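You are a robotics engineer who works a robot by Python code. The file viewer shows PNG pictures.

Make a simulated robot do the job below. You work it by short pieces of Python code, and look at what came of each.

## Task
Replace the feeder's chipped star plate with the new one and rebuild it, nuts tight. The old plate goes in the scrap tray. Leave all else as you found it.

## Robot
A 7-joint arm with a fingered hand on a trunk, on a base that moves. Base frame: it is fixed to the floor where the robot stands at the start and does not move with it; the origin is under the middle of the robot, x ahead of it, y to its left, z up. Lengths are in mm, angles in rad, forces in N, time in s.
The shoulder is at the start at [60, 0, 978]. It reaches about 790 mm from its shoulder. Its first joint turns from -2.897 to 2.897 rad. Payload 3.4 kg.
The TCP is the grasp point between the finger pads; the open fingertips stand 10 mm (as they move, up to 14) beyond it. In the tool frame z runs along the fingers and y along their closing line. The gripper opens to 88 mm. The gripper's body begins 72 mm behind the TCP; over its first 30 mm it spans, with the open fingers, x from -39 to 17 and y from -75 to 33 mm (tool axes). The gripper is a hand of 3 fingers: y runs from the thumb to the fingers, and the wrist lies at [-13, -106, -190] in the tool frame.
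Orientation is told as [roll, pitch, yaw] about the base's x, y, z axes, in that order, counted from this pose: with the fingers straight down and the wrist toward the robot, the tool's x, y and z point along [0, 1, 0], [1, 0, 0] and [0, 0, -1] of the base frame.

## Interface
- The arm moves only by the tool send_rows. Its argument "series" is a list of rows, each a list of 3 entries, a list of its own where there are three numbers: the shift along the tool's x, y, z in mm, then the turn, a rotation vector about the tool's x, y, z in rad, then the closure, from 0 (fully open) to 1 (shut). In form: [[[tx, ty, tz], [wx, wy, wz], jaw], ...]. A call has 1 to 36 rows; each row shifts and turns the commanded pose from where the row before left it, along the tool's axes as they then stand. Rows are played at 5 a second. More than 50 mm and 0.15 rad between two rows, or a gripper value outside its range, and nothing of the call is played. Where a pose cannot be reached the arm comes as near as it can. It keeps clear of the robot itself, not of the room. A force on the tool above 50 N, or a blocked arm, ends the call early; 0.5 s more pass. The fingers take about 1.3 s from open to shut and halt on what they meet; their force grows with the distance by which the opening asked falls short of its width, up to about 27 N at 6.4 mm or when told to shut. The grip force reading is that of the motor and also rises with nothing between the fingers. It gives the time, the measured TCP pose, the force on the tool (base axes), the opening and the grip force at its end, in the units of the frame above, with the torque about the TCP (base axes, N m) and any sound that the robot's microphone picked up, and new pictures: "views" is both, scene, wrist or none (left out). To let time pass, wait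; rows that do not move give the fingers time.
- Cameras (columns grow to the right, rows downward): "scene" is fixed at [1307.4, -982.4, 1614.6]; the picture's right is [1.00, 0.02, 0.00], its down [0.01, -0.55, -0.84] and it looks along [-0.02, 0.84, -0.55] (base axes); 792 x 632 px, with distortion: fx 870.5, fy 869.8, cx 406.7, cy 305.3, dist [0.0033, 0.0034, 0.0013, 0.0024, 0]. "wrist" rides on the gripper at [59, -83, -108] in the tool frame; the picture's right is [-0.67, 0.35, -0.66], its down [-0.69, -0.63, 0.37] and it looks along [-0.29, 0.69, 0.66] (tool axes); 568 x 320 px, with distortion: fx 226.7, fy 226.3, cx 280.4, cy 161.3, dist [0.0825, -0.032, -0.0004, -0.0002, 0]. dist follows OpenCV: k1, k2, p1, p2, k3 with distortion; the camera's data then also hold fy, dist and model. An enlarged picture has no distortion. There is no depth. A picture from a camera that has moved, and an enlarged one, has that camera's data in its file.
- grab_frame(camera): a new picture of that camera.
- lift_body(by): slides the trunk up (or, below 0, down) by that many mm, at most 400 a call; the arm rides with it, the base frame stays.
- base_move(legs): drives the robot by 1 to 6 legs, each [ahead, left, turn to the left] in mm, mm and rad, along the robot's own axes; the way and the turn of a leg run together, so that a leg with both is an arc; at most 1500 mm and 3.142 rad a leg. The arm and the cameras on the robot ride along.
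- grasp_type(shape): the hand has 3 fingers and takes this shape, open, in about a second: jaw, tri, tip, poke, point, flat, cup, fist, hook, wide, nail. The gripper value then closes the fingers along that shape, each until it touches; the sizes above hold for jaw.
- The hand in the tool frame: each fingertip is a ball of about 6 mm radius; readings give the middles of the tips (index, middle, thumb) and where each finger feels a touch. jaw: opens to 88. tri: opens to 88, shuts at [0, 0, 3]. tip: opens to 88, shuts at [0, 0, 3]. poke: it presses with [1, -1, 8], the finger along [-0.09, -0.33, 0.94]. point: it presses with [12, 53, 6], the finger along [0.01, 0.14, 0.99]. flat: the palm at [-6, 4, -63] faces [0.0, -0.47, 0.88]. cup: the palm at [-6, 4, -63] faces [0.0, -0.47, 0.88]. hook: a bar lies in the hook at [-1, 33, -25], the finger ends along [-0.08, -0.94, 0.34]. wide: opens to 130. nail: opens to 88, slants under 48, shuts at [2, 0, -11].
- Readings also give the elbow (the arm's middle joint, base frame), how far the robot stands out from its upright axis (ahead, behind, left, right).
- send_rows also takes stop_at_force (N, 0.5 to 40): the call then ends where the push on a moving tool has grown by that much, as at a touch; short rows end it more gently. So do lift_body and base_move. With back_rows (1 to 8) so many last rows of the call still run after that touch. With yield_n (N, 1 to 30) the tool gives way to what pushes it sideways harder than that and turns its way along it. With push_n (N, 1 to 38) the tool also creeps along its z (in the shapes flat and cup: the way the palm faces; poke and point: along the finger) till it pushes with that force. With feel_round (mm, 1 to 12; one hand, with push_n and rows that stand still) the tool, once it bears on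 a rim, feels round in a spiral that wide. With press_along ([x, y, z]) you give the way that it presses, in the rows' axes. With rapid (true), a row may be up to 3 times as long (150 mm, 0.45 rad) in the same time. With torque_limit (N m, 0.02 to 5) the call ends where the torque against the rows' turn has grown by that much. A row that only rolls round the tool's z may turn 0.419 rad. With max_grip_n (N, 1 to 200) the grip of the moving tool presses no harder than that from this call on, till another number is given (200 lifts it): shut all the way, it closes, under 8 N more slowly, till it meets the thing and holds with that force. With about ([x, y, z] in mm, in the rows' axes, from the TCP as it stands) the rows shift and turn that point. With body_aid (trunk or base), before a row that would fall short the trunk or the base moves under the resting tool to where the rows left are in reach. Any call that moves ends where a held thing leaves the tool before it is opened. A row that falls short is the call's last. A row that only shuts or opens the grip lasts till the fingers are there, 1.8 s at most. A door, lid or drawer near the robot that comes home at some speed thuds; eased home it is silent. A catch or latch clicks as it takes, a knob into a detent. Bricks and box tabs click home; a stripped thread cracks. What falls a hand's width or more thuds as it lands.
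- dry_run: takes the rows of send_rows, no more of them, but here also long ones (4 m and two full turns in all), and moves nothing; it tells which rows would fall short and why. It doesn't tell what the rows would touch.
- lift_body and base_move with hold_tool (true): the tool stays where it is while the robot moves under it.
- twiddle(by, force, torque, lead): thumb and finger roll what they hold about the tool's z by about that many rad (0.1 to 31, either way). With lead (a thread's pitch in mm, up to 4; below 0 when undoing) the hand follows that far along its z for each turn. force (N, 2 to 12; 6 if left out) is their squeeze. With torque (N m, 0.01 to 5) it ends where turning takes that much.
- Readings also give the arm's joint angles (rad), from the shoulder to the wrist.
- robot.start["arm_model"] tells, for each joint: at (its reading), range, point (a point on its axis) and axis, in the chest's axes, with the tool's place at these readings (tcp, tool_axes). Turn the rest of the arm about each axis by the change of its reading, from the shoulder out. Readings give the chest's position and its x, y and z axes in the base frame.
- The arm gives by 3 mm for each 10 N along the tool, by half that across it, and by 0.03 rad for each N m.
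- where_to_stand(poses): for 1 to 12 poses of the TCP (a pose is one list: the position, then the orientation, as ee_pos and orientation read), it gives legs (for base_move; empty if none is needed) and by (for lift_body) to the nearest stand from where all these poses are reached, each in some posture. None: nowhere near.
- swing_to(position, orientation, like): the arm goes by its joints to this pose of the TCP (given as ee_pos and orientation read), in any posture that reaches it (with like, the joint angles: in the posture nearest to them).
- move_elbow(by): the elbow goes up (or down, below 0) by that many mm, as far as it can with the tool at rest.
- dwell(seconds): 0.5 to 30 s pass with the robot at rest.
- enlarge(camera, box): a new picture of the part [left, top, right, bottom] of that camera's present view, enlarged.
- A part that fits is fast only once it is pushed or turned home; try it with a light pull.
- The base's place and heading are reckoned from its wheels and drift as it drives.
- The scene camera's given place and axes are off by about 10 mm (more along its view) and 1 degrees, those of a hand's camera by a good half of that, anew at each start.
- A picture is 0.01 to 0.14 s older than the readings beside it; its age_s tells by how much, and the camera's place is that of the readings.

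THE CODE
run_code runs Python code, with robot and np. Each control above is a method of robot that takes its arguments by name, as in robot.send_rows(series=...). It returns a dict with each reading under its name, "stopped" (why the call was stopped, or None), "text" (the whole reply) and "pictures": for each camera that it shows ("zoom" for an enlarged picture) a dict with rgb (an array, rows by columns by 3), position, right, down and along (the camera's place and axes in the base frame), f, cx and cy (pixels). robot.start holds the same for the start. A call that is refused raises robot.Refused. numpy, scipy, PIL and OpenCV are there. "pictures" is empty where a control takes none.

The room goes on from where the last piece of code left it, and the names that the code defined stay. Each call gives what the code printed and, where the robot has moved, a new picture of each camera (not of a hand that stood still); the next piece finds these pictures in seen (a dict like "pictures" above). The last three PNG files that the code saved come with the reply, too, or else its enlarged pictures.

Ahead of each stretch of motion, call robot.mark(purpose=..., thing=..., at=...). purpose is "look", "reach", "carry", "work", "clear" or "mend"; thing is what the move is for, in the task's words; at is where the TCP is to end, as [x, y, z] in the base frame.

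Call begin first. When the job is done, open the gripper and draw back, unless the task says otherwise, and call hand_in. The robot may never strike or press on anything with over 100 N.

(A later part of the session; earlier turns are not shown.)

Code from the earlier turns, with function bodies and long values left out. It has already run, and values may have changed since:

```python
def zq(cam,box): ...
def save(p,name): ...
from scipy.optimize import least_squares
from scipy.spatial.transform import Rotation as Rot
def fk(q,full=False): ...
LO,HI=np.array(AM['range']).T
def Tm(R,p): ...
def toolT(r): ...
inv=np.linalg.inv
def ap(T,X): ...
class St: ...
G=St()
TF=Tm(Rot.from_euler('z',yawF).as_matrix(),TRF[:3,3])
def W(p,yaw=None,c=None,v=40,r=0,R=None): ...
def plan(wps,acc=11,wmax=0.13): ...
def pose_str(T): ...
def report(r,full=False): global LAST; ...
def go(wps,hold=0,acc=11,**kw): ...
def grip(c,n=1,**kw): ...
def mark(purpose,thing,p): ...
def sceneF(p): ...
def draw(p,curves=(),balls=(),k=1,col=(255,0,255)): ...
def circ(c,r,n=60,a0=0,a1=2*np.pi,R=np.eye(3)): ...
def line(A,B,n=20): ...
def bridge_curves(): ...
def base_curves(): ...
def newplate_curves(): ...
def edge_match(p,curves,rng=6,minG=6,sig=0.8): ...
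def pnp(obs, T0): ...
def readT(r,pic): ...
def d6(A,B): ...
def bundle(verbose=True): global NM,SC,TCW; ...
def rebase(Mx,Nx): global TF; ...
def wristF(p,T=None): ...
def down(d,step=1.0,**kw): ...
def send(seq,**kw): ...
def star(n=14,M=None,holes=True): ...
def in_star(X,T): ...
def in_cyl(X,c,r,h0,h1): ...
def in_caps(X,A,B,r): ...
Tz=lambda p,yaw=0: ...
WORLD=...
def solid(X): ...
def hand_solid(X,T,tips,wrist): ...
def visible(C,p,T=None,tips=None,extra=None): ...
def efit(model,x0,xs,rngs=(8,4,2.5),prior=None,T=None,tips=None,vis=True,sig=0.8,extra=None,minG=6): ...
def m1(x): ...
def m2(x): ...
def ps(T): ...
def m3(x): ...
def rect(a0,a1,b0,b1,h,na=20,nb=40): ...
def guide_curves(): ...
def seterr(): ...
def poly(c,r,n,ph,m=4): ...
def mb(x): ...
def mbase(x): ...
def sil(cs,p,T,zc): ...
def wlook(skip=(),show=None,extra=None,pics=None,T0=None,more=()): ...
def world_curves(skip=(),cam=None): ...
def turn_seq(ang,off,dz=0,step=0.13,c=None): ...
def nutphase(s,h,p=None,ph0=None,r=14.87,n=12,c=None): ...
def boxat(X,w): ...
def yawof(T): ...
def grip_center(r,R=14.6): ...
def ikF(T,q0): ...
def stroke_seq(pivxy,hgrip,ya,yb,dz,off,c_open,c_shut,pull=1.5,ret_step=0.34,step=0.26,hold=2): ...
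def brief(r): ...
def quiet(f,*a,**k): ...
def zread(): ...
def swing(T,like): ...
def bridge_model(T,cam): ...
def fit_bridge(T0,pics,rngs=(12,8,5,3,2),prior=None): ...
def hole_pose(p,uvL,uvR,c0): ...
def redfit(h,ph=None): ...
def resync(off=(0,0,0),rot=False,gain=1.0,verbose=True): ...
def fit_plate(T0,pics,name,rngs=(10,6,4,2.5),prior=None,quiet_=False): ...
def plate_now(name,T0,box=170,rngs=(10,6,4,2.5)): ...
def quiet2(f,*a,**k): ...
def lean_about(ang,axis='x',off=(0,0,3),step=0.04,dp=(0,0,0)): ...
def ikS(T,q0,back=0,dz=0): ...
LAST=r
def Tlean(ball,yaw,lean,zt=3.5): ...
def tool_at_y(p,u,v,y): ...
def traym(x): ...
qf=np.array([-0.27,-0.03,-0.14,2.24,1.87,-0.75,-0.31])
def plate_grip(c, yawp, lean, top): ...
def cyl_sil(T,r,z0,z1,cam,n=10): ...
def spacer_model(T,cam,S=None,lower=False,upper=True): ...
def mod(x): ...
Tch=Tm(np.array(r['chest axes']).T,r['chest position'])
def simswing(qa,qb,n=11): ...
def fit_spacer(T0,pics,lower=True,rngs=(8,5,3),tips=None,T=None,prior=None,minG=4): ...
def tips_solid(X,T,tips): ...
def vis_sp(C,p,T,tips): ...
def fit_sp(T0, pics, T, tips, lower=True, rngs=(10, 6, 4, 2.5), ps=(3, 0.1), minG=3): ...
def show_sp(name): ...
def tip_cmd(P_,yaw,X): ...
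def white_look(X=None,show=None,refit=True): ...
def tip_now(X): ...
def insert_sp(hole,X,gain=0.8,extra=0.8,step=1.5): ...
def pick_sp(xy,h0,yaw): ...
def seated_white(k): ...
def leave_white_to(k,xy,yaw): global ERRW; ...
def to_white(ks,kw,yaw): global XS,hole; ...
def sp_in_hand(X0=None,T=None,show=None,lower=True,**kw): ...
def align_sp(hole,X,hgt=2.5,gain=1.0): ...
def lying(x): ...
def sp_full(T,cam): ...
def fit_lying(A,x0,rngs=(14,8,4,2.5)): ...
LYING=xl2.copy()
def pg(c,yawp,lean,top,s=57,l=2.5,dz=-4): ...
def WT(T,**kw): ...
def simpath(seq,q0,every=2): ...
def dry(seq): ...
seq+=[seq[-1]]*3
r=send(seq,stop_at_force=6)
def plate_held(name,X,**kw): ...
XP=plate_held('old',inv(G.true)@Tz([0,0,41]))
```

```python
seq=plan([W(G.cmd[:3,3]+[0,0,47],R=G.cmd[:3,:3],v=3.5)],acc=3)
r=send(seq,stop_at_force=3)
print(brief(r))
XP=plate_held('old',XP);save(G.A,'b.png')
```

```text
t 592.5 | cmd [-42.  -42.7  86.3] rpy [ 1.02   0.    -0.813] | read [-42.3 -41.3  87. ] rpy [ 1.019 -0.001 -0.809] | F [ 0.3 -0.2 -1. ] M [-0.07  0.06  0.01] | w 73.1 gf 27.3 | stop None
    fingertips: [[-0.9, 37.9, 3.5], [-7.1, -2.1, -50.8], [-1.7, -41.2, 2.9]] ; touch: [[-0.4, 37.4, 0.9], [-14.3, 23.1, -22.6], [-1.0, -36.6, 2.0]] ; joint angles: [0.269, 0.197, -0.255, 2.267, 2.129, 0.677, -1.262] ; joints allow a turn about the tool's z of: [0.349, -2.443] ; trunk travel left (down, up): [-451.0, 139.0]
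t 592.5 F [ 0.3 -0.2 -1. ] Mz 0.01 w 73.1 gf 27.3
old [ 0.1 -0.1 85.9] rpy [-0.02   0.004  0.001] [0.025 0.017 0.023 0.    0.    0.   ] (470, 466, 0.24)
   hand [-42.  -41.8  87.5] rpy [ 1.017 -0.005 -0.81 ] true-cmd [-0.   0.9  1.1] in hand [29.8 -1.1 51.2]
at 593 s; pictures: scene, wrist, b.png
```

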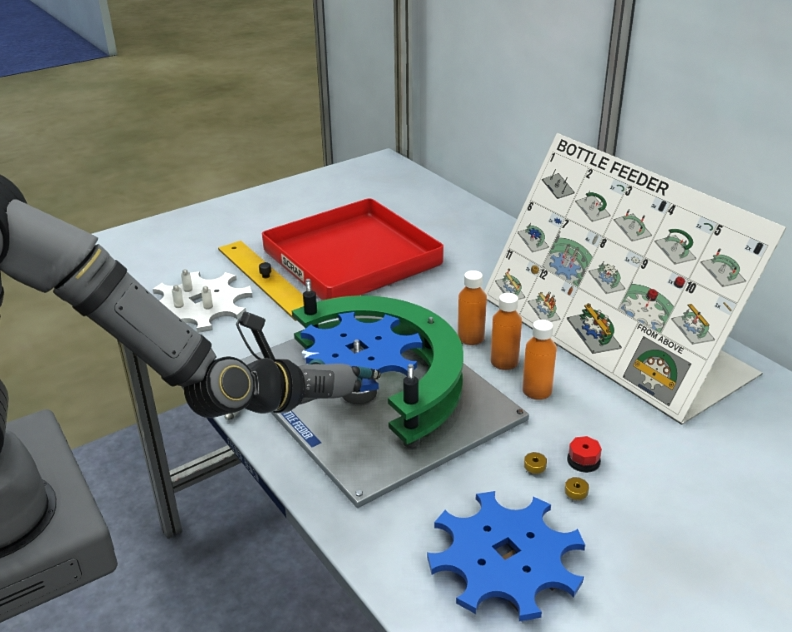

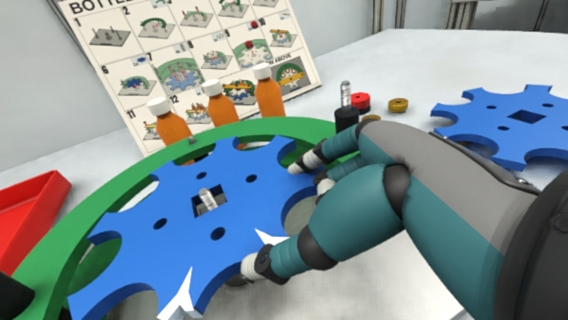

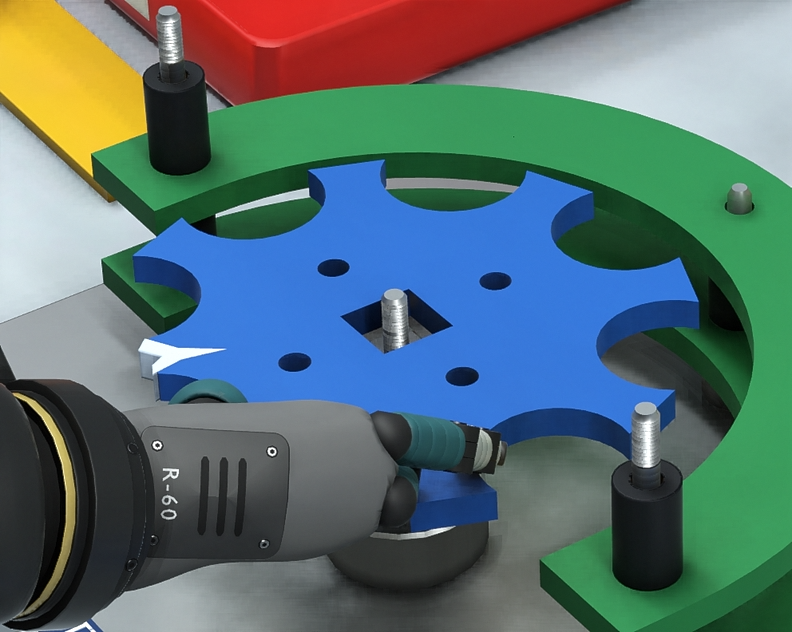

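```python
Rc=G.cmd[:3,:3].copy();offp=(G.true@XP)[:3,3]-G.true[:3,3];print(offp)
def ikE(T,q0,wq3=0.3):
    X=inv(Tch)@TF@T
    def f(q):
        Tq=fk(q);return np.r_[Tq[:3,3]-X[:3,3],200*Rot.from_matrix(Tq[:3,:3]@X[:3,:3].T).as_rotvec(),0.05*(q-q0)*[3,1,3,1,.5,1,.5]]
    s=least_squares(f,np.clip(q0,LO+1e-3,HI-1e-3),bounds=(LO,HI));return s.x,np.linalg.norm(s.fun[:6])
for H in (175,215,255):
    tgt=np.array([228,371,0])-offp
    seq=plan([W([*G.cmd[:2,3],H],R=Rc,v=22,r=30),W([tgt[0],tgt[1],H],R=Rc,v=20,r=70),W([tgt[0],tgt[1],45],R=Rc,v=22)],acc=4)
    q=np.array(LAST['joint angles']);Q=[]
    for T,c in seq:
        q,e=ikE(T,q);Q.append(q)
    Q=np.array(Q);print(H,len(seq),'min|q6|',np.abs(Q[:,5]).min().round(2),'max dq',np.abs(np.diff(Q,axis=0)).max(0).round(2),Q[-1].round(2))
    dry(seq)
```

```text
[42.165 41.642 -1.582]
175 36 min|q6| 0.0 max dq [0.28 0.07 0.26 0.1  0.24 0.05 0.21] [-0.77  1.12 -0.62  1.04  2.29 -0.1  -0.41]
every row is in reach
fingertips at the last pose, as now bent (base frame): [[1189.0, 358.0, 876.0], [1141.0, 316.0, 898.0], [1111.0, 370.0, 876.0]]
215 40 min|q6| 0.02 max dq [0.03 0.08 0.05 0.1  0.45 0.05 0.43] [-0.31  1.04  0.26  1.04  1.3  -0.44 -0.12]
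every row is in reach
fingertips at the last pose, as now bent (base frame): [[1188.0, 358.0, 875.0], [1140.0, 316.0, 898.0], [1110.0, 370.0, 875.0]]
255 43 min|q6| 0.13 max dq [0.05 0.08 0.1  0.11 0.35 0.05 0.36] [-0.28  1.05  0.33  1.04 -1.87  0.47  3.  ]
every row is in reach
fingertips at the last pose, as now bent (base frame): [[1188.0, 358.0, 876.0], [1140.0, 316.0, 898.0], [1110.0, 370.0, 875.0]]
at 593 s; pictures: scene, wrist
```

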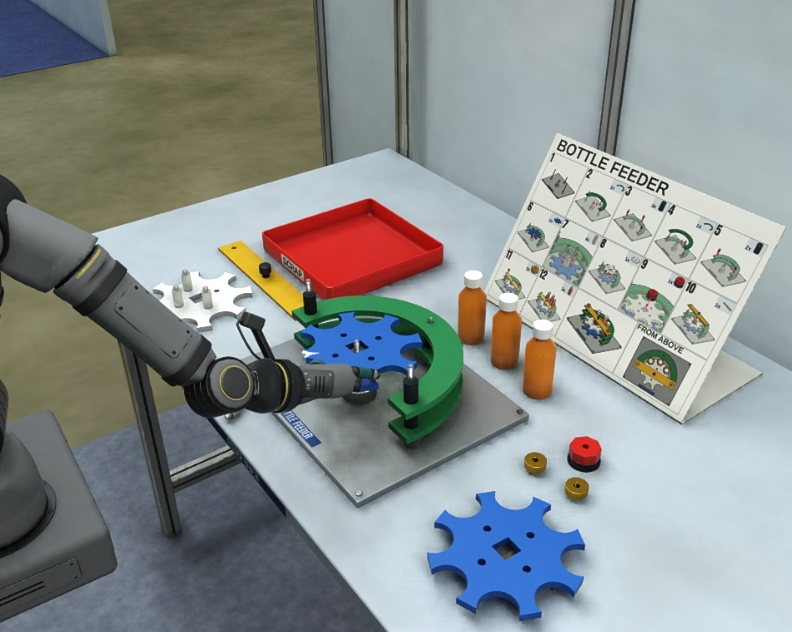

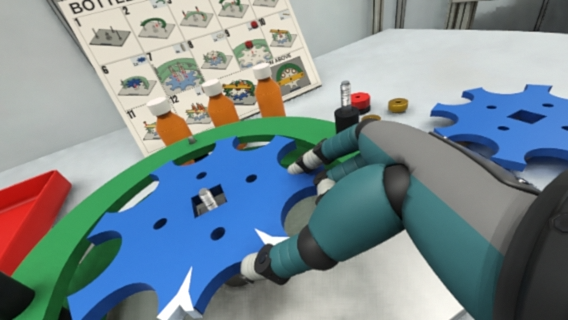

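```python
tgt=np.array([228,371,0])-offp
mark('carry','chipped star plate',[tgt[0],tgt[1],3])
H=202
seq=plan([W([*G.cmd[:2,3],112],R=Rc,v=12),W([*G.cmd[:2,3],H],R=Rc,v=22,r=35),W([tgt[0],tgt[1],H],R=Rc,v=19,r=70),W([tgt[0],tgt[1],110],R=Rc,v=22)],acc=4.5);print(len(seq))
r=send(seq)
print(brief(r))
```

```text
36
t 600.8 | cmd [185.8 329.4 110. ] rpy [ 1.02   0.    -0.813] | read [184.5 329.8 109.8] rpy [ 1.021  0.001 -0.809] | F [-0.3 -0.3 -1.6] M [-0.05  0.08  0.02] | w 73.0 gf 27.1 | stop None
    fingertips: [[-0.9, 37.9, 3.5], [-7.1, -2.1, -50.8], [0.0, -40.7, 3.6]] ; touch: [[-1.6, 37.1, 3.0], [-13.4, 23.0, -23.2], [0.4, -37.3, 3.1]] ; joint angles: [-0.675, 0.942, -0.424, 1.042, 2.384, -0.208, -0.726] ; joints allow a turn about the tool's z of: [0.524, -0.175] ; trunk travel left (down, up): [-451.0, 139.0]
t 600.8 F [-0.3 -0.3 -1.6] Mz 0.02 w 73.0 gf 27.1
at 601 s; pictures: scene, wrist
```

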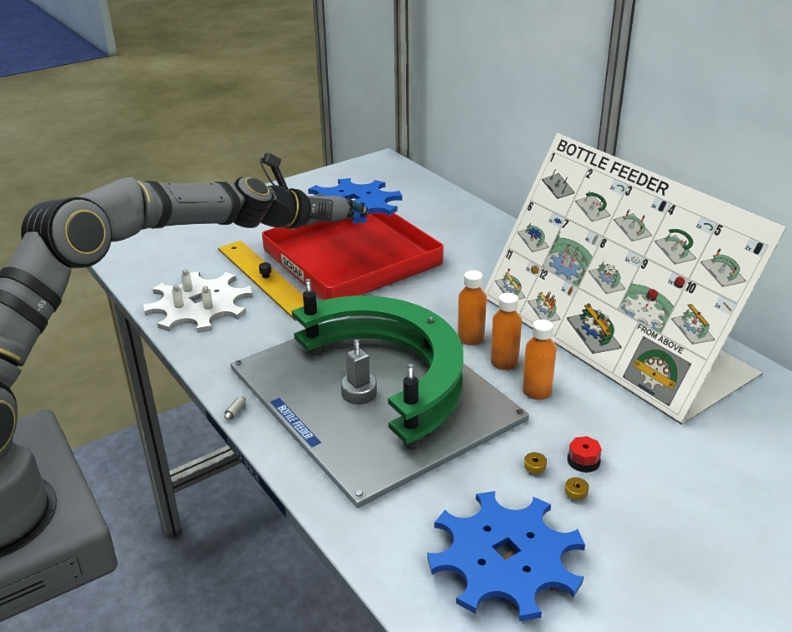

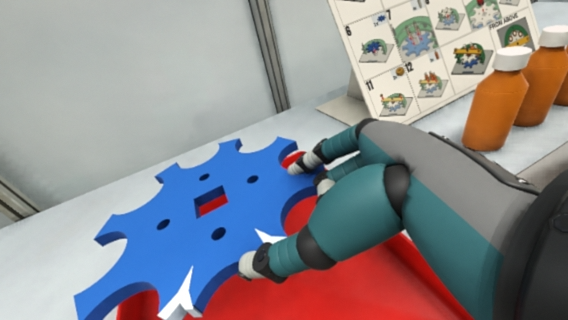

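```python
A=zq('scene',boxat([218,361,50],260));pz=sceneF(A)
Tr=inv(TF)@toolT(LAST);G.true=Tr.copy();T0=Tr@XP
Tp=fit_plate(T0,[pz],'old',rngs=(10,6,4,2.5),prior=lambda x:np.r_[x[:2]/5,x[2]/.01,x[3:]/.05]);WORLD['plates']['old']=Tp
def traym(x):
    T=Tz([x[0],x[1],25.5],x[2]);L,Wd=x[3],x[3]
    cs=[line([L,-Wd+15,0],[L,0,0],20),line([-L+15,-Wd,0],[L-15,-Wd,0],30),line([-L,-Wd+15,0],[-L,Wd-15,0],30),line([-L+15,Wd,0],[-L+60,Wd,0],8)]
    return [(pz,[ap(T,c) for c in cs])]
x,sd,q=efit(traym,[218.5,361.5,0,123.8],[1,1,.01,1],rngs=(4,2.5),vis=False,minG=3,prior=lambda x:[(x[3]-123.8)/.1]);print(x.round(2),q);TRAY=x
save(draw(pz,traym(x)[0][1]+[ap(Tp,c) for c in star(12)]),'a.png')
def unlean_path(p_end,l0,l1,n,T0):
    out=[];piv0=ap(T0,[0,0,3.5]);ax=T0[:3,1]
    for f in np.arange(1,n+1)/n:
        Rr=Rot.from_rotvec(ax*(l1-l0)*f).as_matrix();R=Rr@T0[:3,:3];piv=piv0+(np.array(p_end)-piv0)*f
        out.append((Tm(R,piv-R@[0,0,3.5]),G.c))
    return out
seq=plan([W([*G.cmd[:2,3],26],R=Rc,v=18)],acc=4.5)
seq2=unlean_path(ap(seq[-1][0],[0,0,3.5])+[0,0,-23],1.02,.78,10,seq[-1][0])
q=np.array(LAST['joint angles'])
for T,c in (seq+seq2)[::2]:
    q,e=ikE(T,q);print(T[:3,3].round(),q.round(2),round(e,1))
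dry(seq+seq2)
```

```text
old [223.7 363.2 108.6] rpy [-0.037  0.032 -0.019] [0.074 0.089 0.01  0.001 0.001 0.001] (127, 127, 0.11)
[218.78 362.32  -0.   123.66] (82, 82, 0.06)
[186. 329. 108.] [-0.67  0.96 -0.42  1.02  2.4  -0.22 -0.73] 0.0
[186. 329.  91.] [-0.68  0.98 -0.43  1.03  2.28 -0.19 -0.6 ] 0.0
[186. 329.  59.] [-0.69  1.04 -0.45  1.04  2.01 -0.17 -0.29] 0.0
[186. 329.  34.] [-0.69  1.1  -0.46  1.04  1.79 -0.16 -0.04] 0.0
[186. 329.  26.] [-0.69  1.12 -0.46  1.03  1.72 -0.16  0.04] 0.0
[186. 329.  22.] [-0.68  1.12 -0.44  1.    2.05 -0.18 -0.33] 0.0
[186. 329.  17.] [-0.66  1.14 -0.42  0.95  2.3  -0.22 -0.63] 0.0
[186. 330.  13.] [-0.65  1.16 -0.41  0.9   2.49 -0.27 -0.84] 0.0
[186. 330.   8.] [-0.64  1.18 -0.41  0.84  2.62 -0.33 -1.  ] 0.0
[186. 330.   4.] [-0.63  1.21 -0.4   0.77  2.72 -0.39 -1.13] 0.0
every row is in reach
fingertips at the last pose, as now bent (base frame): [[1188.0, 357.0, 833.0], [1142.0, 322.0, 866.0], [1112.0, 370.0, 833.0]]
at 601 s; pictures: scene, wrist, a.png
```

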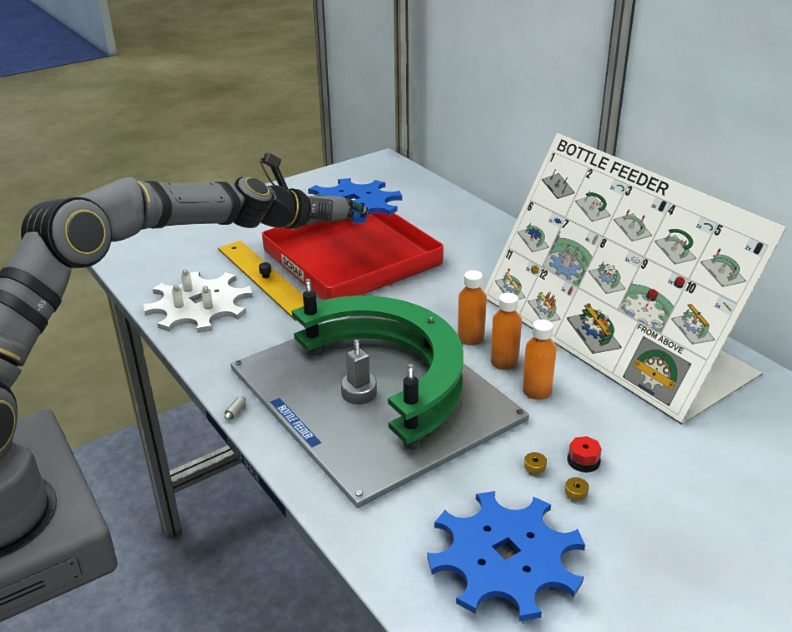

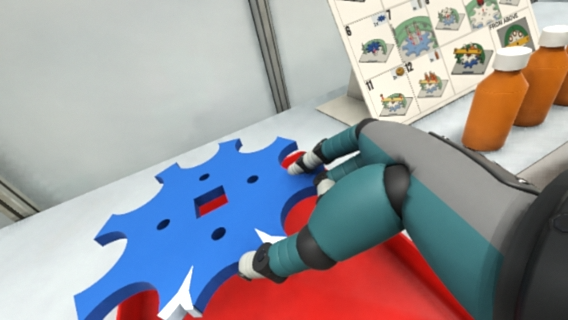

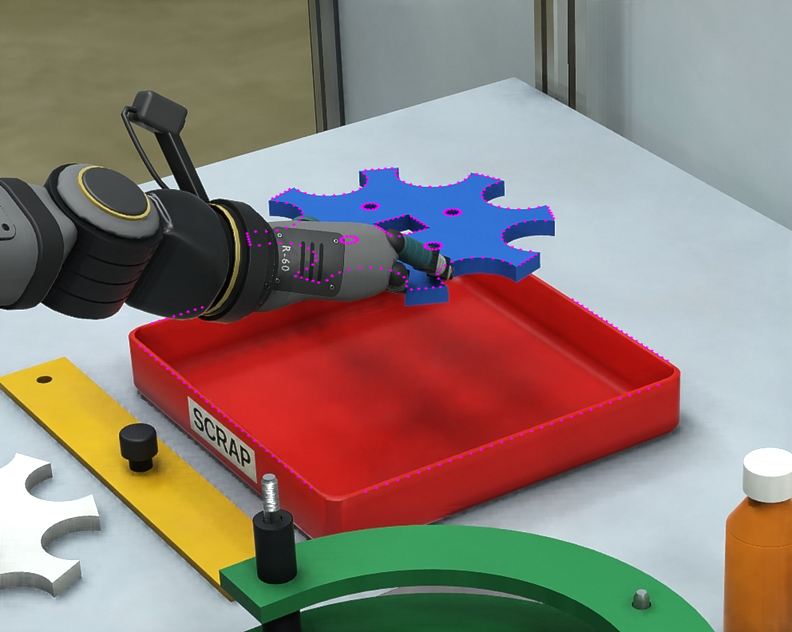

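```python
seq=plan([W([G.cmd[0,3]+5,G.cmd[1,3]+7,22],R=Rc,v=18)],acc=4.5)
r=send(seq)
seq2=unlean_path(ap(G.cmd,[0,0,3.5])+[0,0,-22],1.02,.82,11,G.cmd)
r=send(seq2+[seq2[-1]]*2,stop_at_force=3)
print(brief(r))
A=zq('scene',boxat([218,361,20],220));save(A,'a.png')
```

```text
t 603.0 | cmd [190.8 336.4  22. ] rpy [ 1.02   0.    -0.813] | read [186.6 337.3  23.6] rpy [ 1.021  0.001 -0.809] | F [ 0.  -0.3 -1.8] M [-0.03  0.09  0.  ] | w 73.0 gf 27.3 | stop None
    fingertips: [[-0.9, 37.9, 3.5], [-7.1, -2.1, -50.8], [-1.3, -39.8, 3.0]] ; touch: [[-0.8, 37.1, 3.1], [-14.5, 22.6, -22.4], [-2.1, -37.1, 3.1]] ; joint angles: [-0.792, 1.204, -0.684, 0.993, 2.379, -0.084, -0.419] ; joints allow a turn about the tool's z of: [0.698, -0.349] ; trunk travel left (down, up): [-451.0, 139.0]
t 605.7 | cmd [191.1 336.6   0.6] rpy [ 0.82   0.    -0.813] | read [189.7 336.    3.9] rpy [ 0.821 -0.004 -0.813] | F [-0.2  0.3  0.8] M [ 0.04 -0.    0.02] | w 72.7 gf 26.7 | stop None
    mean force: [0.14, 0.11, 0.35] ; fingertips: [[0.2, 36.7, 4.4], [-7.1, -2.1, -50.8], [2.2, -40.8, 2.8]] ; touch: [[0.4, 37.2, 3.0], -, [2.3, -37.7, 3.2]] ; joint angles: [-0.557, 1.204, -0.213, 0.764, 2.363, -0.4, -0.906] ; joints allow a turn about the tool's z of: [0.175, -0.349] ; trunk travel left (down, up): [-451.0, 139.0]
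t 605.7 F [0.2 0.  0.4] Mz 0.02 w 72.7 gf 26.7
at 606 s; pictures: scene, wrist, a.png
```

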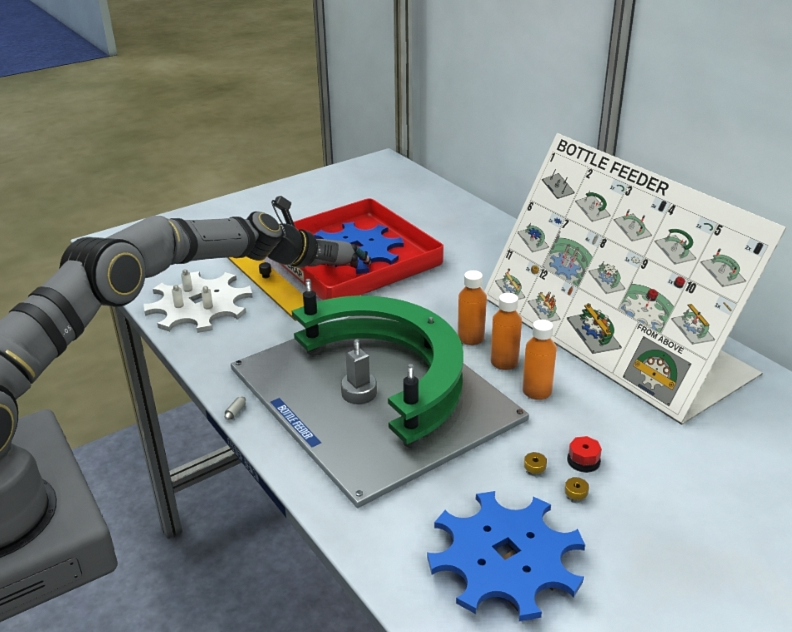

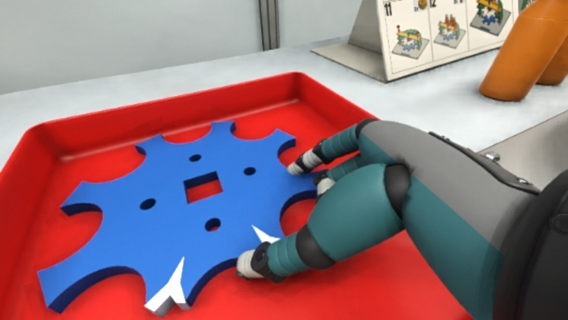

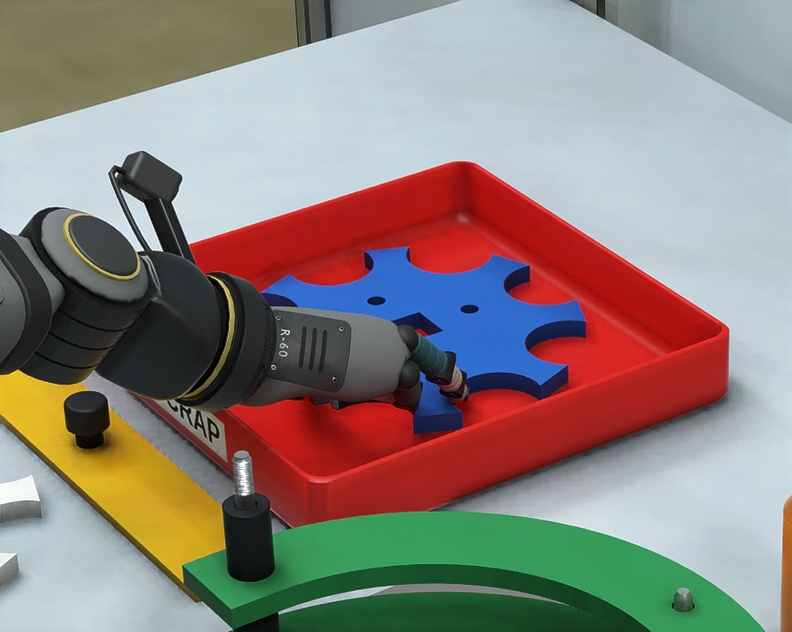

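```python
mark('clear','chipped star plate',G.cmd[:3,3]+[0,0,100])
r=robot.grasp_type(shape='tip');G.c=0;report(r)
Tn_=WORLD['plates']['new'];hd=-0.037
uL=np.array([np.cos(LYING[2]),np.sin(LYING[2])])
for dz in (0,100,135):
    print('trunk',dz)
    for nm,T,q0 in [('new',pg(Tn_[:3,3],hd,.72,17),[1.0,.6,.2,1.7,.5,-.3,.3]),('new',pg(Tn_[:3,3],hd,1.0,17),[1.0,.6,.2,1.7,.5,-.3,.3]),('new up',pg(Tn_[:3,3],hd,1.0,170),[1.0,.6,.2,1.7,.5,-.3,.3]),('shaft',pg([0,0],0,1.0,34),qf),('shaft up',pg([0,0],0,1.0,170),qf),
        ('lying -.4',Tlean([*(LYING[:2]+7*uL),-1.7],LYING[2]-np.pi/2,-.4),[-.2,.3,.1,2,2.5,-1.1,-1.3]),('lying -.2',Tlean([*(LYING[:2]+7*uL),-1.7],LYING[2]-np.pi/2,-.2),[-.2,.3,.1,2,2.5,-1.1,-1.3]),('lying 0',Tlean([*(LYING[:2]+7*uL),-1.7],LYING[2]-np.pi/2,0),[-.2,.3,.1,2,2.5,-1.1,-1.3]),
        ('hole 1.17',Tlean([-35.6,0,58],-np.pi/2,1.17),qf),('hole 1.37',Tlean([-35.6,0,58],-np.pi/2,1.37),qf),('hole 1.57',Tlean([-35.6,0,58],-np.pi/2,1.57),qf)]:
        q,e,el,wr=ikS(T,q0,0,dz);print('  ',nm,q.round(2),round(e,1),el.round(),wr.round())
```

```text
t 606.6 | cmd [191.1 336.6   0.6] rpy [ 0.82   0.    -0.813] | read [189.3 336.8   4.1] rpy [ 0.819 -0.006 -0.812] | F [ 0.1 -0.4 -0.5] M [-0.01  0.01  0.02] | w 76.9 gf 0.1 | stop None
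    fingertips: [[0.2, 40.1, 3.5], [-6.9, -2.1, -49.0], [2.7, -44.8, 3.2]] ; joint angles: [-0.559, 1.204, -0.213, 0.766, 2.363, -0.401, -0.906] ; trunk travel left (down, up): [-451.0, 139.0]
trunk 0
   new [ 0.94  0.62  0.16  1.72  0.6  -0.15  0.33] 0.0 [-393.  -65.  339.] [-216. -240.  150.]
   new [ 1.4   0.78  0.64  1.82  0.06 -0.44  0.68] 0.0 [-450. -118.  313.] [-249. -239.  107.]
   new up [ 1.41  0.39  0.65  1.76  0.51 -0.06  0.45] 0.0 [-461.  -41.  377.] [-249. -239.  260.]
   shaft [-0.2   0.28 -0.08  2.41  1.06 -0.84  0.78] 0.0 [-393.   95.  388.] [-227.  103.  124.]
   shaft up [-0.26 -0.15 -0.13  2.33  1.56 -0.73  0.06] 0.0 [-499.   76.  409.] [-227.  103.  260.]
   lying -.4 [-0.29  0.36  0.13  2.01  2.31 -1.19 -1.41] 0.0 [-378.  115.  379.] [-155.  209.  181.]
   lying -.2 [-0.26  0.22  0.12  2.17  2.27 -0.99 -1.28] 0.0 [-409.  105.  394.] [-187.  189.  190.]
   lying 0 [-0.24  0.1   0.11  2.33  2.17 -0.8  -1.1 ] 0.0 [-438.   96.  403.] [-219.  168.  192.]
   hole 1.17 [-0.2   0.3  -0.06  2.38  0.96 -0.94  0.94] 0.0 [-386.   96.  385.] [-219.  106.  122.]
   hole 1.37 [-0.18  0.43 -0.04  2.39  0.82 -1.17  1.23] 0.0 [-356.   98.  369.] [-228.  106.   84.]
   hole 1.57 [-0.19  0.59 -0.05  2.35  0.76 -1.41  1.46] 0.0 [-323.  105.  343.] [-229.  106.   45.]
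trunk 100
   new [ 1.07  0.91  0.32  1.67  0.37 -0.37  0.41] 0.0 [-386. -117.  381.] [-216. -240.  150.]
   new [ 1.31  1.06  0.52  1.71 -0.11 -0.61  0.76] 0.0 [-427. -151.  348.] [-249. -239.  107.]
   new up [ 1.44  0.64  0.7   1.83  0.17 -0.33  0.63] 0.0 [-459.  -94.  440.] [-249. -239.  260.]
   shaft [-0.11  0.69  0.01  2.31  0.87 -1.04  1.07] 0.0 [-304.   95.  426.] [-227.  103.  124.]
   shaft up [-0.25  0.14 -0.12  2.42  1.17 -0.78  0.61] 0.0 [-426.   91.  500.] [-227.  103.  260.]
   lying -.4 [-0.35  0.64  0.06  1.99  2.21 -1.01 -1.19] 0.0 [-322.  138.  436.] [-155.  209.  181.]
   lying -.2 [-0.34  0.53  0.04  2.16  2.08 -0.81 -0.97] 0.0 [-343.  130.  455.] [-187.  189.  190.]
   lying 0 [-0.32  0.44  0.03  2.32  1.82 -0.66 -0.63] 0.0 [-359.  121.  467.] [-219.  168.  192.]
   hole 1.17 [-0.13  0.7   0.    2.28  0.82 -1.14  1.2 ] 0.0 [-302.   99.  423.] [-219.  106.  122.]
   hole 1.37 [-0.17  0.85 -0.03  2.24  0.77 -1.36  1.43] 0.0 [-279.  107.  392.] [-228.  106.   84.]
   hole 1.57 [-0.22  1.01 -0.07  2.15  0.79 -1.54  1.63] 0.0 [-260.  121.  356.] [-229.  106.   45.]
trunk 135
   new [ 1.08  1.02  0.33  1.62  0.31 -0.42  0.43] 0.0 [-382. -129.  391.] [-216. -240.  150.]
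   new [ 1.27  1.16  0.48  1.65 -0.16 -0.65  0.79] 0.0 [-418. -158.  357.] [-249. -239.  107.]
   new up [ 1.42  0.73  0.66  1.83  0.09 -0.4   0.66] 0.0 [-454. -110.  457.] [-249. -239.  260.]
   shaft [-0.1   0.83  0.02  2.24  0.83 -1.09  1.14] 0.0 [-280.   95.  431.] [-227.  103.  124.]
   shaft up [-0.21  0.27 -0.08  2.42  1.06 -0.83  0.77] 0.0 [-394.   95.  524.] [-227.  103.  260.]
   lying -.4 [-0.37  0.75  0.03  1.96  2.18 -0.95 -1.13] 0.0 [-304.  148.  449.] [-155.  209.  181.]
   lying -.2 [-0.38  0.65  0.    2.13  2.01 -0.76 -0.87] 0.0 [-321.  142.  468.] [-187.  189.  190.]
   lying 0 [-0.31  0.58  0.04  2.28  1.68 -0.64 -0.47] 0.0 [-331.  128.  481.] [-219.  168.  192.]
   hole 1.17 [-0.13  0.85  0.    2.21  0.8  -1.19  1.26] 0.0 [-279.  100.  428.] [-219.  106.  122.]
   hole 1.37 [-0.18  1.   -0.04  2.15  0.77 -1.39  1.48] 0.0 [-261.  112.  395.] [-228.  106.   84.]
   hole 1.57 [-0.25  1.15 -0.09  2.05  0.81 -1.55  1.67] 0.0 [-248.  128.  356.] [-229.  106.   45.]
at 607 s; pictures: scene, wrist
```

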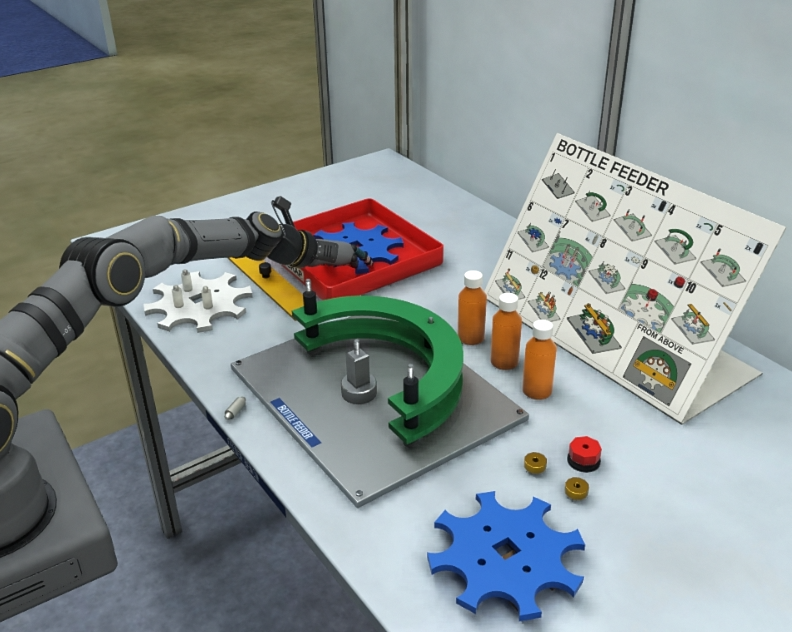

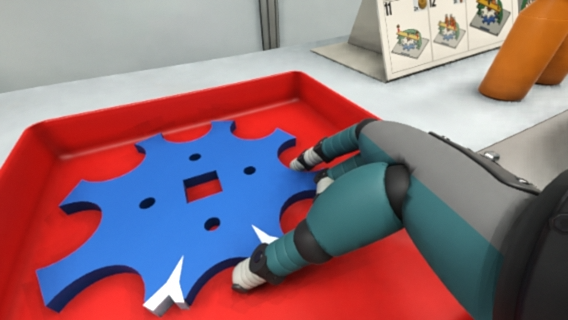

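```python
r=robot.lift_body(by=100);G.cmd[2,3]+=100;report(r)
Tch=Tm(np.array(r['chest axes']).T,r['chest position'])
WORLD['plates']['old']=Tz([230,373,3])
Tg=pg(Tn_[:3,3],hd,.74,17.0,s=56.5,l=2.0)
Ta=Tg.copy();Ta[2,3]+=22
Tm1=pg([120,230],0.55,.8,185);Tm2=pg([0,-130],0,.76,185);Tm3=Tg.copy();Tm3[2,3]=120
seq=plan([WT(Tm1,r=70,v=36),WT(Tm2,r=80,v=36),WT(Tm3,r=50,v=36),WT(Ta,v=25)],acc=7);print(len(seq))
q=simpath(seq,r['joint angles'],3);dry(seq)
```

```text
t 608.6 | cmd [191.1 336.6 100.6] rpy [ 0.82   0.    -0.813] | read [188.6 336.5 101.5] rpy [ 0.819 -0.006 -0.812] | F [-0.6 -1.7 -0.1] M [-0.01  0.03 -0.06] | w 83.9 gf 0.0 | stop None
    fingertips: [[0.4, 45.2, 3.8], [-7.1, -3.6, -40.0], [0.3, -49.9, 0.9]] ; joint angles: [-0.564, 1.204, -0.225, 0.764, 2.384, -0.4, -0.916] ; trunk travel left (down, up): [-551.0, 39.0]
30
0 [189. 334. 102.] [-0.56  1.2  -0.23  0.77  2.38 -0.4  -0.91] dq 0.01 e 0.0 [-270.  201.  308.]
3 [160. 300. 122.] [-0.68  0.98 -0.4   1.15  2.34 -0.29 -0.73] dq 0.15 e 0.0 [-299.  211.  363.]
6 [101. 231. 162.] [-0.92  0.71 -0.69  1.61  2.26 -0.19 -0.58] dq 0.14 e 0.0 [-357.  213.  426.]
9 [ 50. 143. 183.] [-1.13  0.55 -0.99  1.92  2.18 -0.15 -0.48] dq 0.10 e 0.0 [-399.  202.  458.]
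12 [ 11.  46. 183.] [-1.22  0.53 -1.25  2.1   2.14 -0.08 -0.44] dq 0.08 e 0.0 [-411.  198.  465.]
15 [-28. -52. 184.] [-1.15  0.52 -1.4   2.19  2.12 -0.01 -0.45] dq 0.04 e 0.0 [-404.  187.  468.]
18 [ -59. -151.  175.] [-0.85  0.58 -1.37  2.18  2.11  0.12 -0.47] dq 0.13 e 0.0 [-368.  167.  459.]
21 [ -73. -251.  149.] [-0.4   0.78 -1.23  2.02  2.13  0.39 -0.5 ] dq 0.15 e 0.0 [-305.  118.  422.]
24 [ -84. -338.  112.] [-0.05  0.99 -1.11  1.77  2.17  0.53 -0.5 ] dq 0.09 e 0.0 [-269.   51.  375.]
27 [ -85. -350.   51.] [ 0.02  1.18 -1.06  1.71  2.41  0.58 -0.61] dq 0.06 e 0.0 [-251.   35.  328.]
29 [ -85. -350.   38.] [ 0.03  1.22 -1.05  1.69  2.45  0.59 -0.62] dq 0.01 e 0.0 [-248.   34.  318.]
every row is in reach
fingertips at the last pose, as now bent (base frame): [[1368.0, -382.0, 868.0], [1312.0, -362.0, 895.0], [1313.0, -305.0, 869.0]]
at 609 s; pictures: scene, wrist
```

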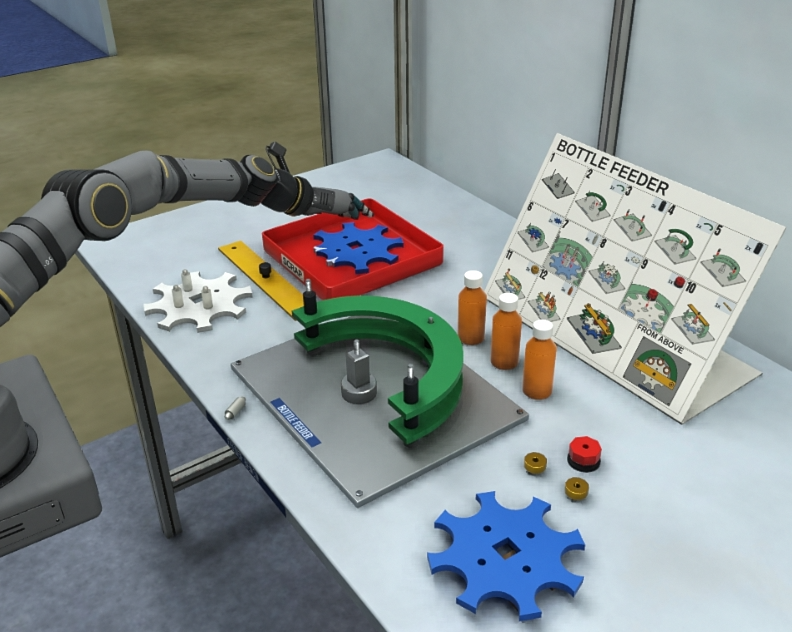

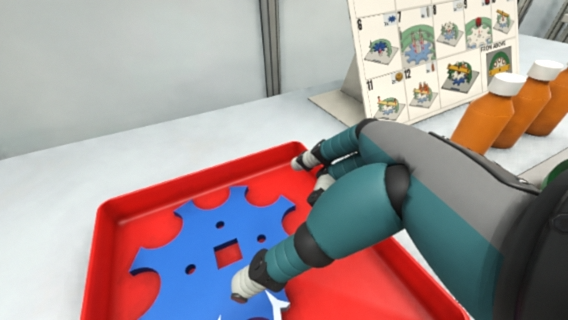

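```python
Tm1=pg([110,260],0.15,.85,180);Tm2=pg([-20,-110],-0.25,.9,180);Tm3=pg(Tn_[:3,3],hd-0.05,.8,110,s=56.5,l=2.0)
seq=plan([WT(Tm1,r=70,v=36),WT(Tm2,r=80,v=36),WT(Tm3,r=45,v=36),WT(Ta,v=25)],acc=7);print(len(seq))
q=simpath(seq,LAST['joint angles'],3);dry(seq)
q=np.array(LAST['joint angles'])
for i,(T,c) in enumerate(seq):
    C=Tch.copy();q,e=ikE(T,q)
    if i%3==0: print(q.round(2))
```

```text
30
0 [189. 335. 102.] [-0.57  1.2  -0.23  0.77  2.38 -0.4  -0.9 ] dq 0.02 e 0.0 [-271.  202.  308.]
3 [150. 311. 123.] [-0.77  1.01 -0.45  1.12  2.34 -0.43 -0.6 ] dq 0.14 e 0.0 [-308.  228.  357.]
6 [ 75. 259. 164.] [-1.04  0.78 -0.63  1.48  2.33 -0.68 -0.32] dq 0.10 e 0.0 [-367.  241.  410.]
9 [ 22. 170. 178.] [-1.17  0.59 -0.79  1.82  2.22 -0.7  -0.14] dq 0.11 e 0.0 [-403.  220.  448.]
12 [-15.  72. 178.] [-1.23  0.47 -0.99  2.08  2.04 -0.61  0.02] dq 0.08 e 0.0 [-419.  195.  469.]
15 [-52. -27. 178.] [-1.23  0.41 -1.2   2.25  1.82 -0.51  0.18] dq 0.08 e 0.0 [-423.  176.  480.]
18 [ -77. -129.  168.] [-0.96  0.46 -1.25  2.29  1.38 -0.31  0.51] dq 0.29 e 0.0 [-394.  161.  474.]
21 [ -82. -231.  141.] [-0.13  0.43 -0.73  2.14  0.51 -0.3   1.03] dq 0.28 e 0.0 [-361.   71.  471.]
24 [ -85. -328.  109.] [ 0.51  0.6  -0.3   1.85 -0.04 -0.27  1.28] dq 0.17 e 0.0 [-353.  -19.  441.]
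27 [ -85. -350.   51.] [ 0.64  0.79 -0.21  1.71 -0.16 -0.3   1.3 ] dq 0.05 e 0.0 [-339.  -56.  405.]
29 [ -85. -350.   38.] [ 0.65  0.83 -0.2   1.7  -0.17 -0.31  1.3 ] dq 0.01 e 0.0 [-335.  -60.  397.]
every row is in reach
fingertips at the last pose, as now bent (base frame): [[1368.0, -382.0, 868.0], [1312.0, -362.0, 895.0], [1312.0, -305.0, 869.0]]
[-0.57  1.2  -0.23  0.77  2.37 -0.41 -0.9 ]
[-0.64  0.97 -0.21  1.12  2.04 -0.51 -0.47]
[-0.72  0.69 -0.18  1.48  1.97 -0.84 -0.17]
[-0.69  0.46 -0.2   1.82  1.89 -0.9   0.01]
[-0.61  0.29 -0.28  2.08  1.76 -0.84  0.14]
[-0.49  0.18 -0.39  2.25  1.6  -0.76  0.24]
[-0.33  0.19 -0.55  2.29  1.32 -0.58  0.37]
[-0.12  0.43 -0.7   2.14  0.53 -0.3   1.  ]
[ 0.12  0.75 -0.78  1.85 -0.57 -0.35  2.07]
[ 0.18  0.99 -0.8   1.71 -0.64 -0.45  2.2 ]
at 609 s; pictures: scene, wrist
```

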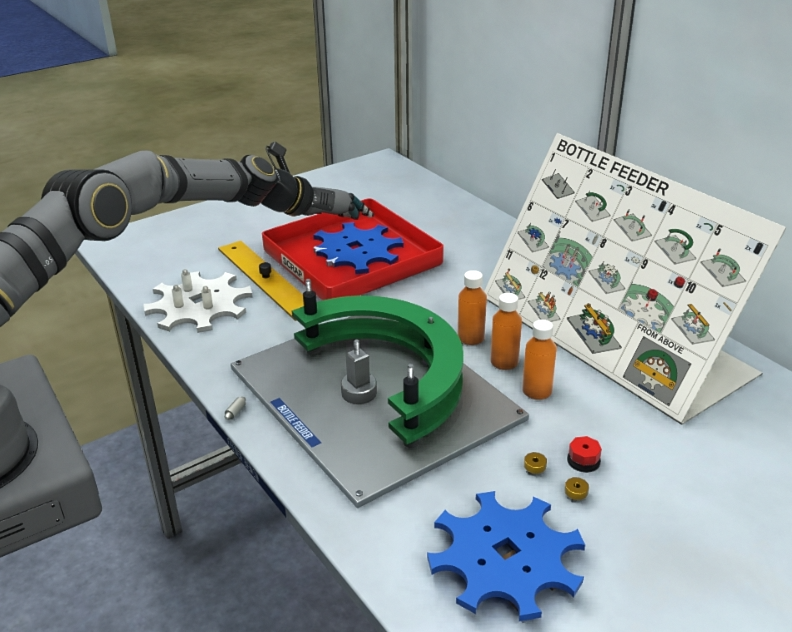

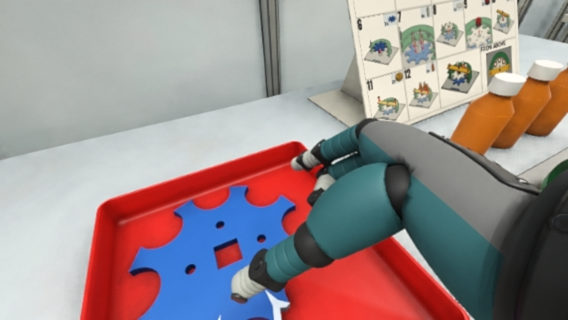

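```python
mark('reach','new star plate',Tg[:3,3])
r=send(seq)
G.err=np.zeros(3)
T=wlook(skip=('bridge','old','white'),show='a.png');seterr()
save(zq('scene',boxat([-50,-350,20],220)),'b.png')
```

```text
t 615.7 | cmd [ -85.2 -350.3   37.6] rpy [ 0.74   0.    -1.608] | read [ -86.5 -352.6   38.3] rpy [ 0.744  0.    -1.611] | F [ 0.1 -1.6  0. ] M [-0.01 -0.01  0.02] | w 83.9 gf 0.1 | stop None
    fingertips: [[0.4, 45.2, 3.8], [-7.1, -3.6, -40.0], [0.3, -49.9, 0.9]] ; joint angles: [0.616, 0.831, -0.243, 1.696, -0.202, -0.321, 1.358] ; joints allow a turn about the tool's z of: [1.745, -2.443] ; trunk travel left (down, up): [-551.0, 39.0]
TRUE [ -85.5 -348.6   40.1] rpy [ 0.746 -0.005 -1.611] true-cmd [-0.384  1.689  2.515 -0.005 -0.006 -0.004] | true-read [1.  4.  1.8] [-1.9  3.2  1.2] sd [0.04 0.04 0.06] (271, 270, 0.18) coarse [-0.75  3.    2.25]
at 616 s; pictures: scene, wrist, a.png, b.png
```

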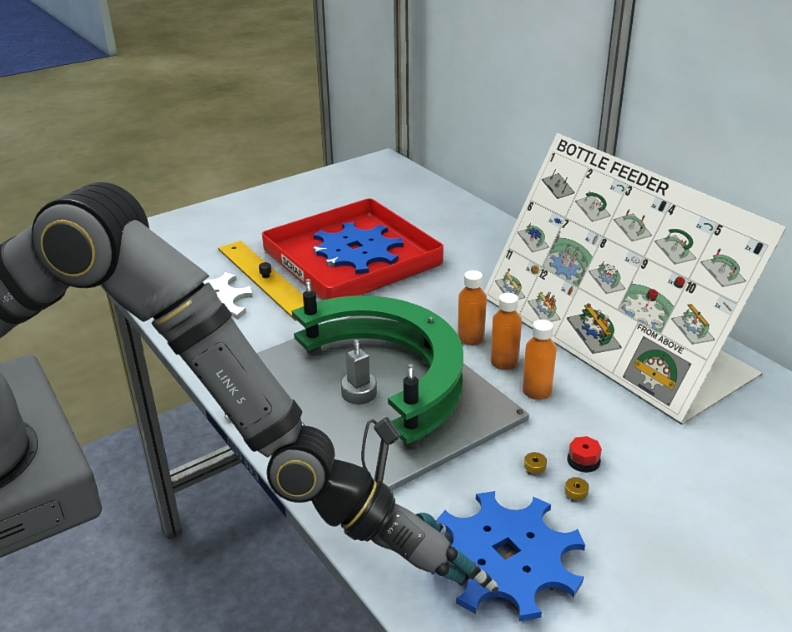

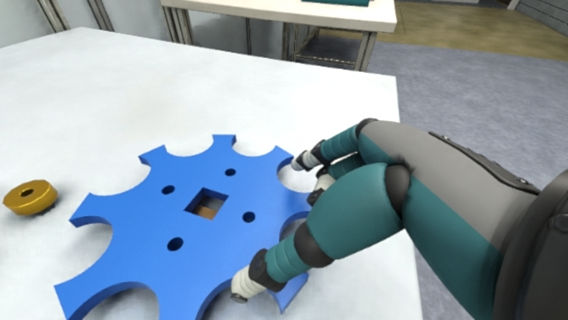

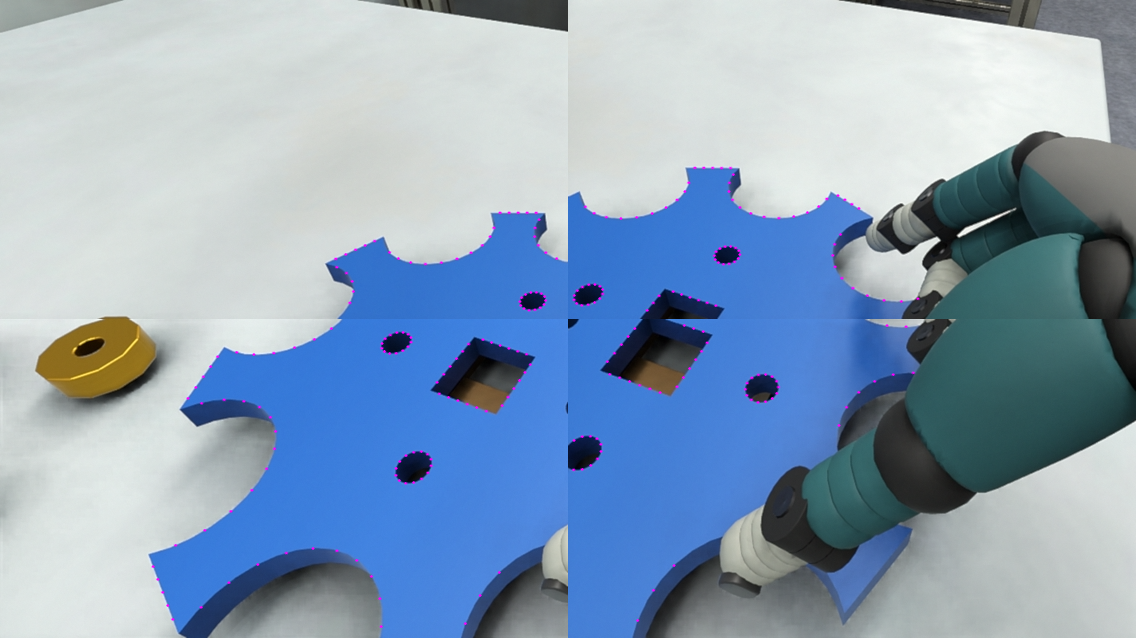

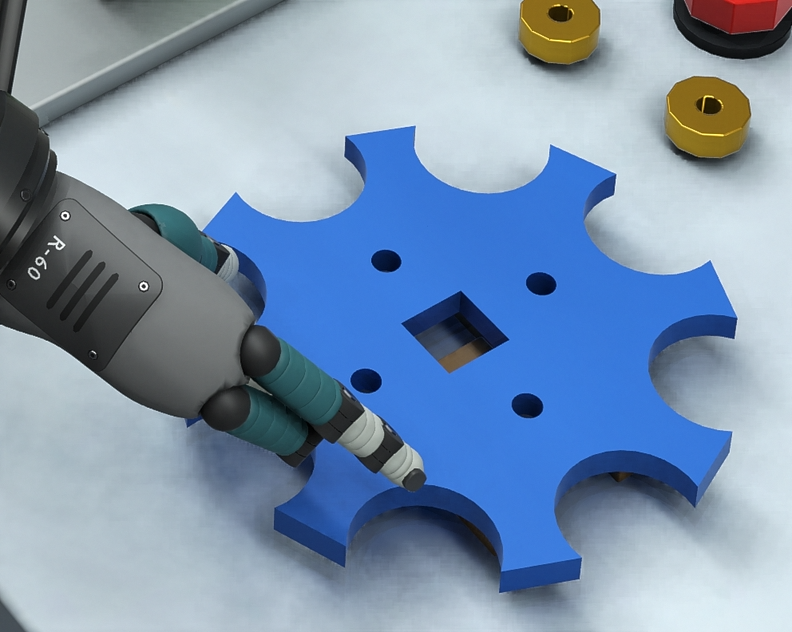

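```python
Tg=pg(Tn_[:3,3],hd,.74,17.0,s=57,l=1.5,dz=-4.8)
Tn=Tg.copy();Tn[:3,3]-=G.err
Tu=Tn.copy();Tu[2,3]+=13
r=go([WT(Tu,v=8,r=4),WT(Tn,v=4)],stop_at_force=3)
if not r['stopped']:
    T=wlook(skip=('bridge','old','white'));d=Tg[:3,3]-G.true[:3,3];print('miss',d.round(1))
    if np.abs(d).max()<1.6:
        r=grip(0.35,max_grip_n=200);print(brief(r))
        XP=plate_held('new',inv(G.true)@Tn_);save(G.A,'b.png')
```

```text
t 617.5 | cmd [ -85.3 -351.5   12.3] rpy [ 0.74   0.    -1.608] | read [ -84.8 -351.6   13. ] rpy [ 0.744  0.    -1.611] | F [0.2 1.2 0. ] M [ 0.02 -0.   -0.03] | w 83.9 gf 0.1 | stop None
    fingertips: [[0.4, 45.2, 3.8], [-7.1, -3.6, -40.0], [0.3, -49.9, 0.9]] ; joint angles: [0.611, 0.909, -0.248, 1.665, -0.169, -0.365, 1.349] ; joints allow a turn about the tool's z of: [1.745, -2.269] ; trunk travel left (down, up): [-551.0, 39.0]
TRUE [ -84.6 -348.9   14.3] rpy [ 0.745 -0.005 -1.612] true-cmd [ 0.69   2.627  2.009 -0.005 -0.005 -0.004] | true-read [0.2 2.8 1.2] [-1.4  3.2  2.4] sd [0.02 0.03 0.05] (271, 270, 0.16) coarse [0.  1.5 0. ]
miss [-1.1 -0.9  0.5]
t 618.7 | cmd [ -85.3 -351.5   12.3] rpy [ 0.74   0.    -1.608] | read [ -85.2 -351.8   13.3] rpy [ 0.744 -0.002 -1.611] | F [ 0.  -0.5  1.7] M [ 0.03  0.03 -0.01] | w 75.8 gf 27.2 | stop None
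    mean force: [-0.15, 0.11, 0.74] ; fingertips: [[1.1, 37.5, 4.5], [-6.7, -2.6, -45.1], [-0.5, -42.8, 2.8]] ; touch: [[1.6, 36.7, 0.2], -, [-0.3, -38.1, -0.8]] ; joint angles: [0.611, 0.909, -0.25, 1.665, -0.169, -0.365, 1.347] ; joints allow a turn about the tool's z of: [1.745, -2.269] ; trunk travel left (down, up): [-551.0, 39.0]
t 618.7 F [-0.1  0.2  0.7] Mz -0.01 w 75.8 gf 27.2
Traceback (most recent call last):
  File "code71", line 9, in quiet2
    with contextlib.redirect_stdout(io.StringIO()): return f(*a,**k)
                                                           ~^^^^^^^^
  File "code32", line 46, in wlook
    x,sd,q=efit(mod,np.zeros(6),[1,1,1,.005,.005,.005],rngs=(5,3,2.5),prior=lambda x:np.r_[x[:3]/1.,x[3:]/.0008],T=T0,tips=tips,extra=extra)
           ~~~~^^^^^^^^^^^^^^^^^^^^^^^^^^^^^^^^^^^^^^^^^^^^^^^^^^^^^^^^^^^^^^^^^^^^^^^^^^^^^^^^^^^^^^^^^^^^^^^^^^^^^^^^^^^^^^^^^^^^^^^^^^^^^
  File "code23", line 67, in efit
    s=least_squares(f,x,x_scale=xs,diff_step=None);x=s.x
  File "code23", line 65, in f
    sc=max(rng/6,.4);e=np.concatenate(out)/sc;e=np.sign(e)*np.sqrt(np.log1p(e*e))
                       ~~~~~~~~~~~~~~^^^^^
ValueError: need at least one array to concatenate
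at 619 s; pictures: scene, wrist, 758_zoom.png, 759_zoom.png, 760_zoom.png
```

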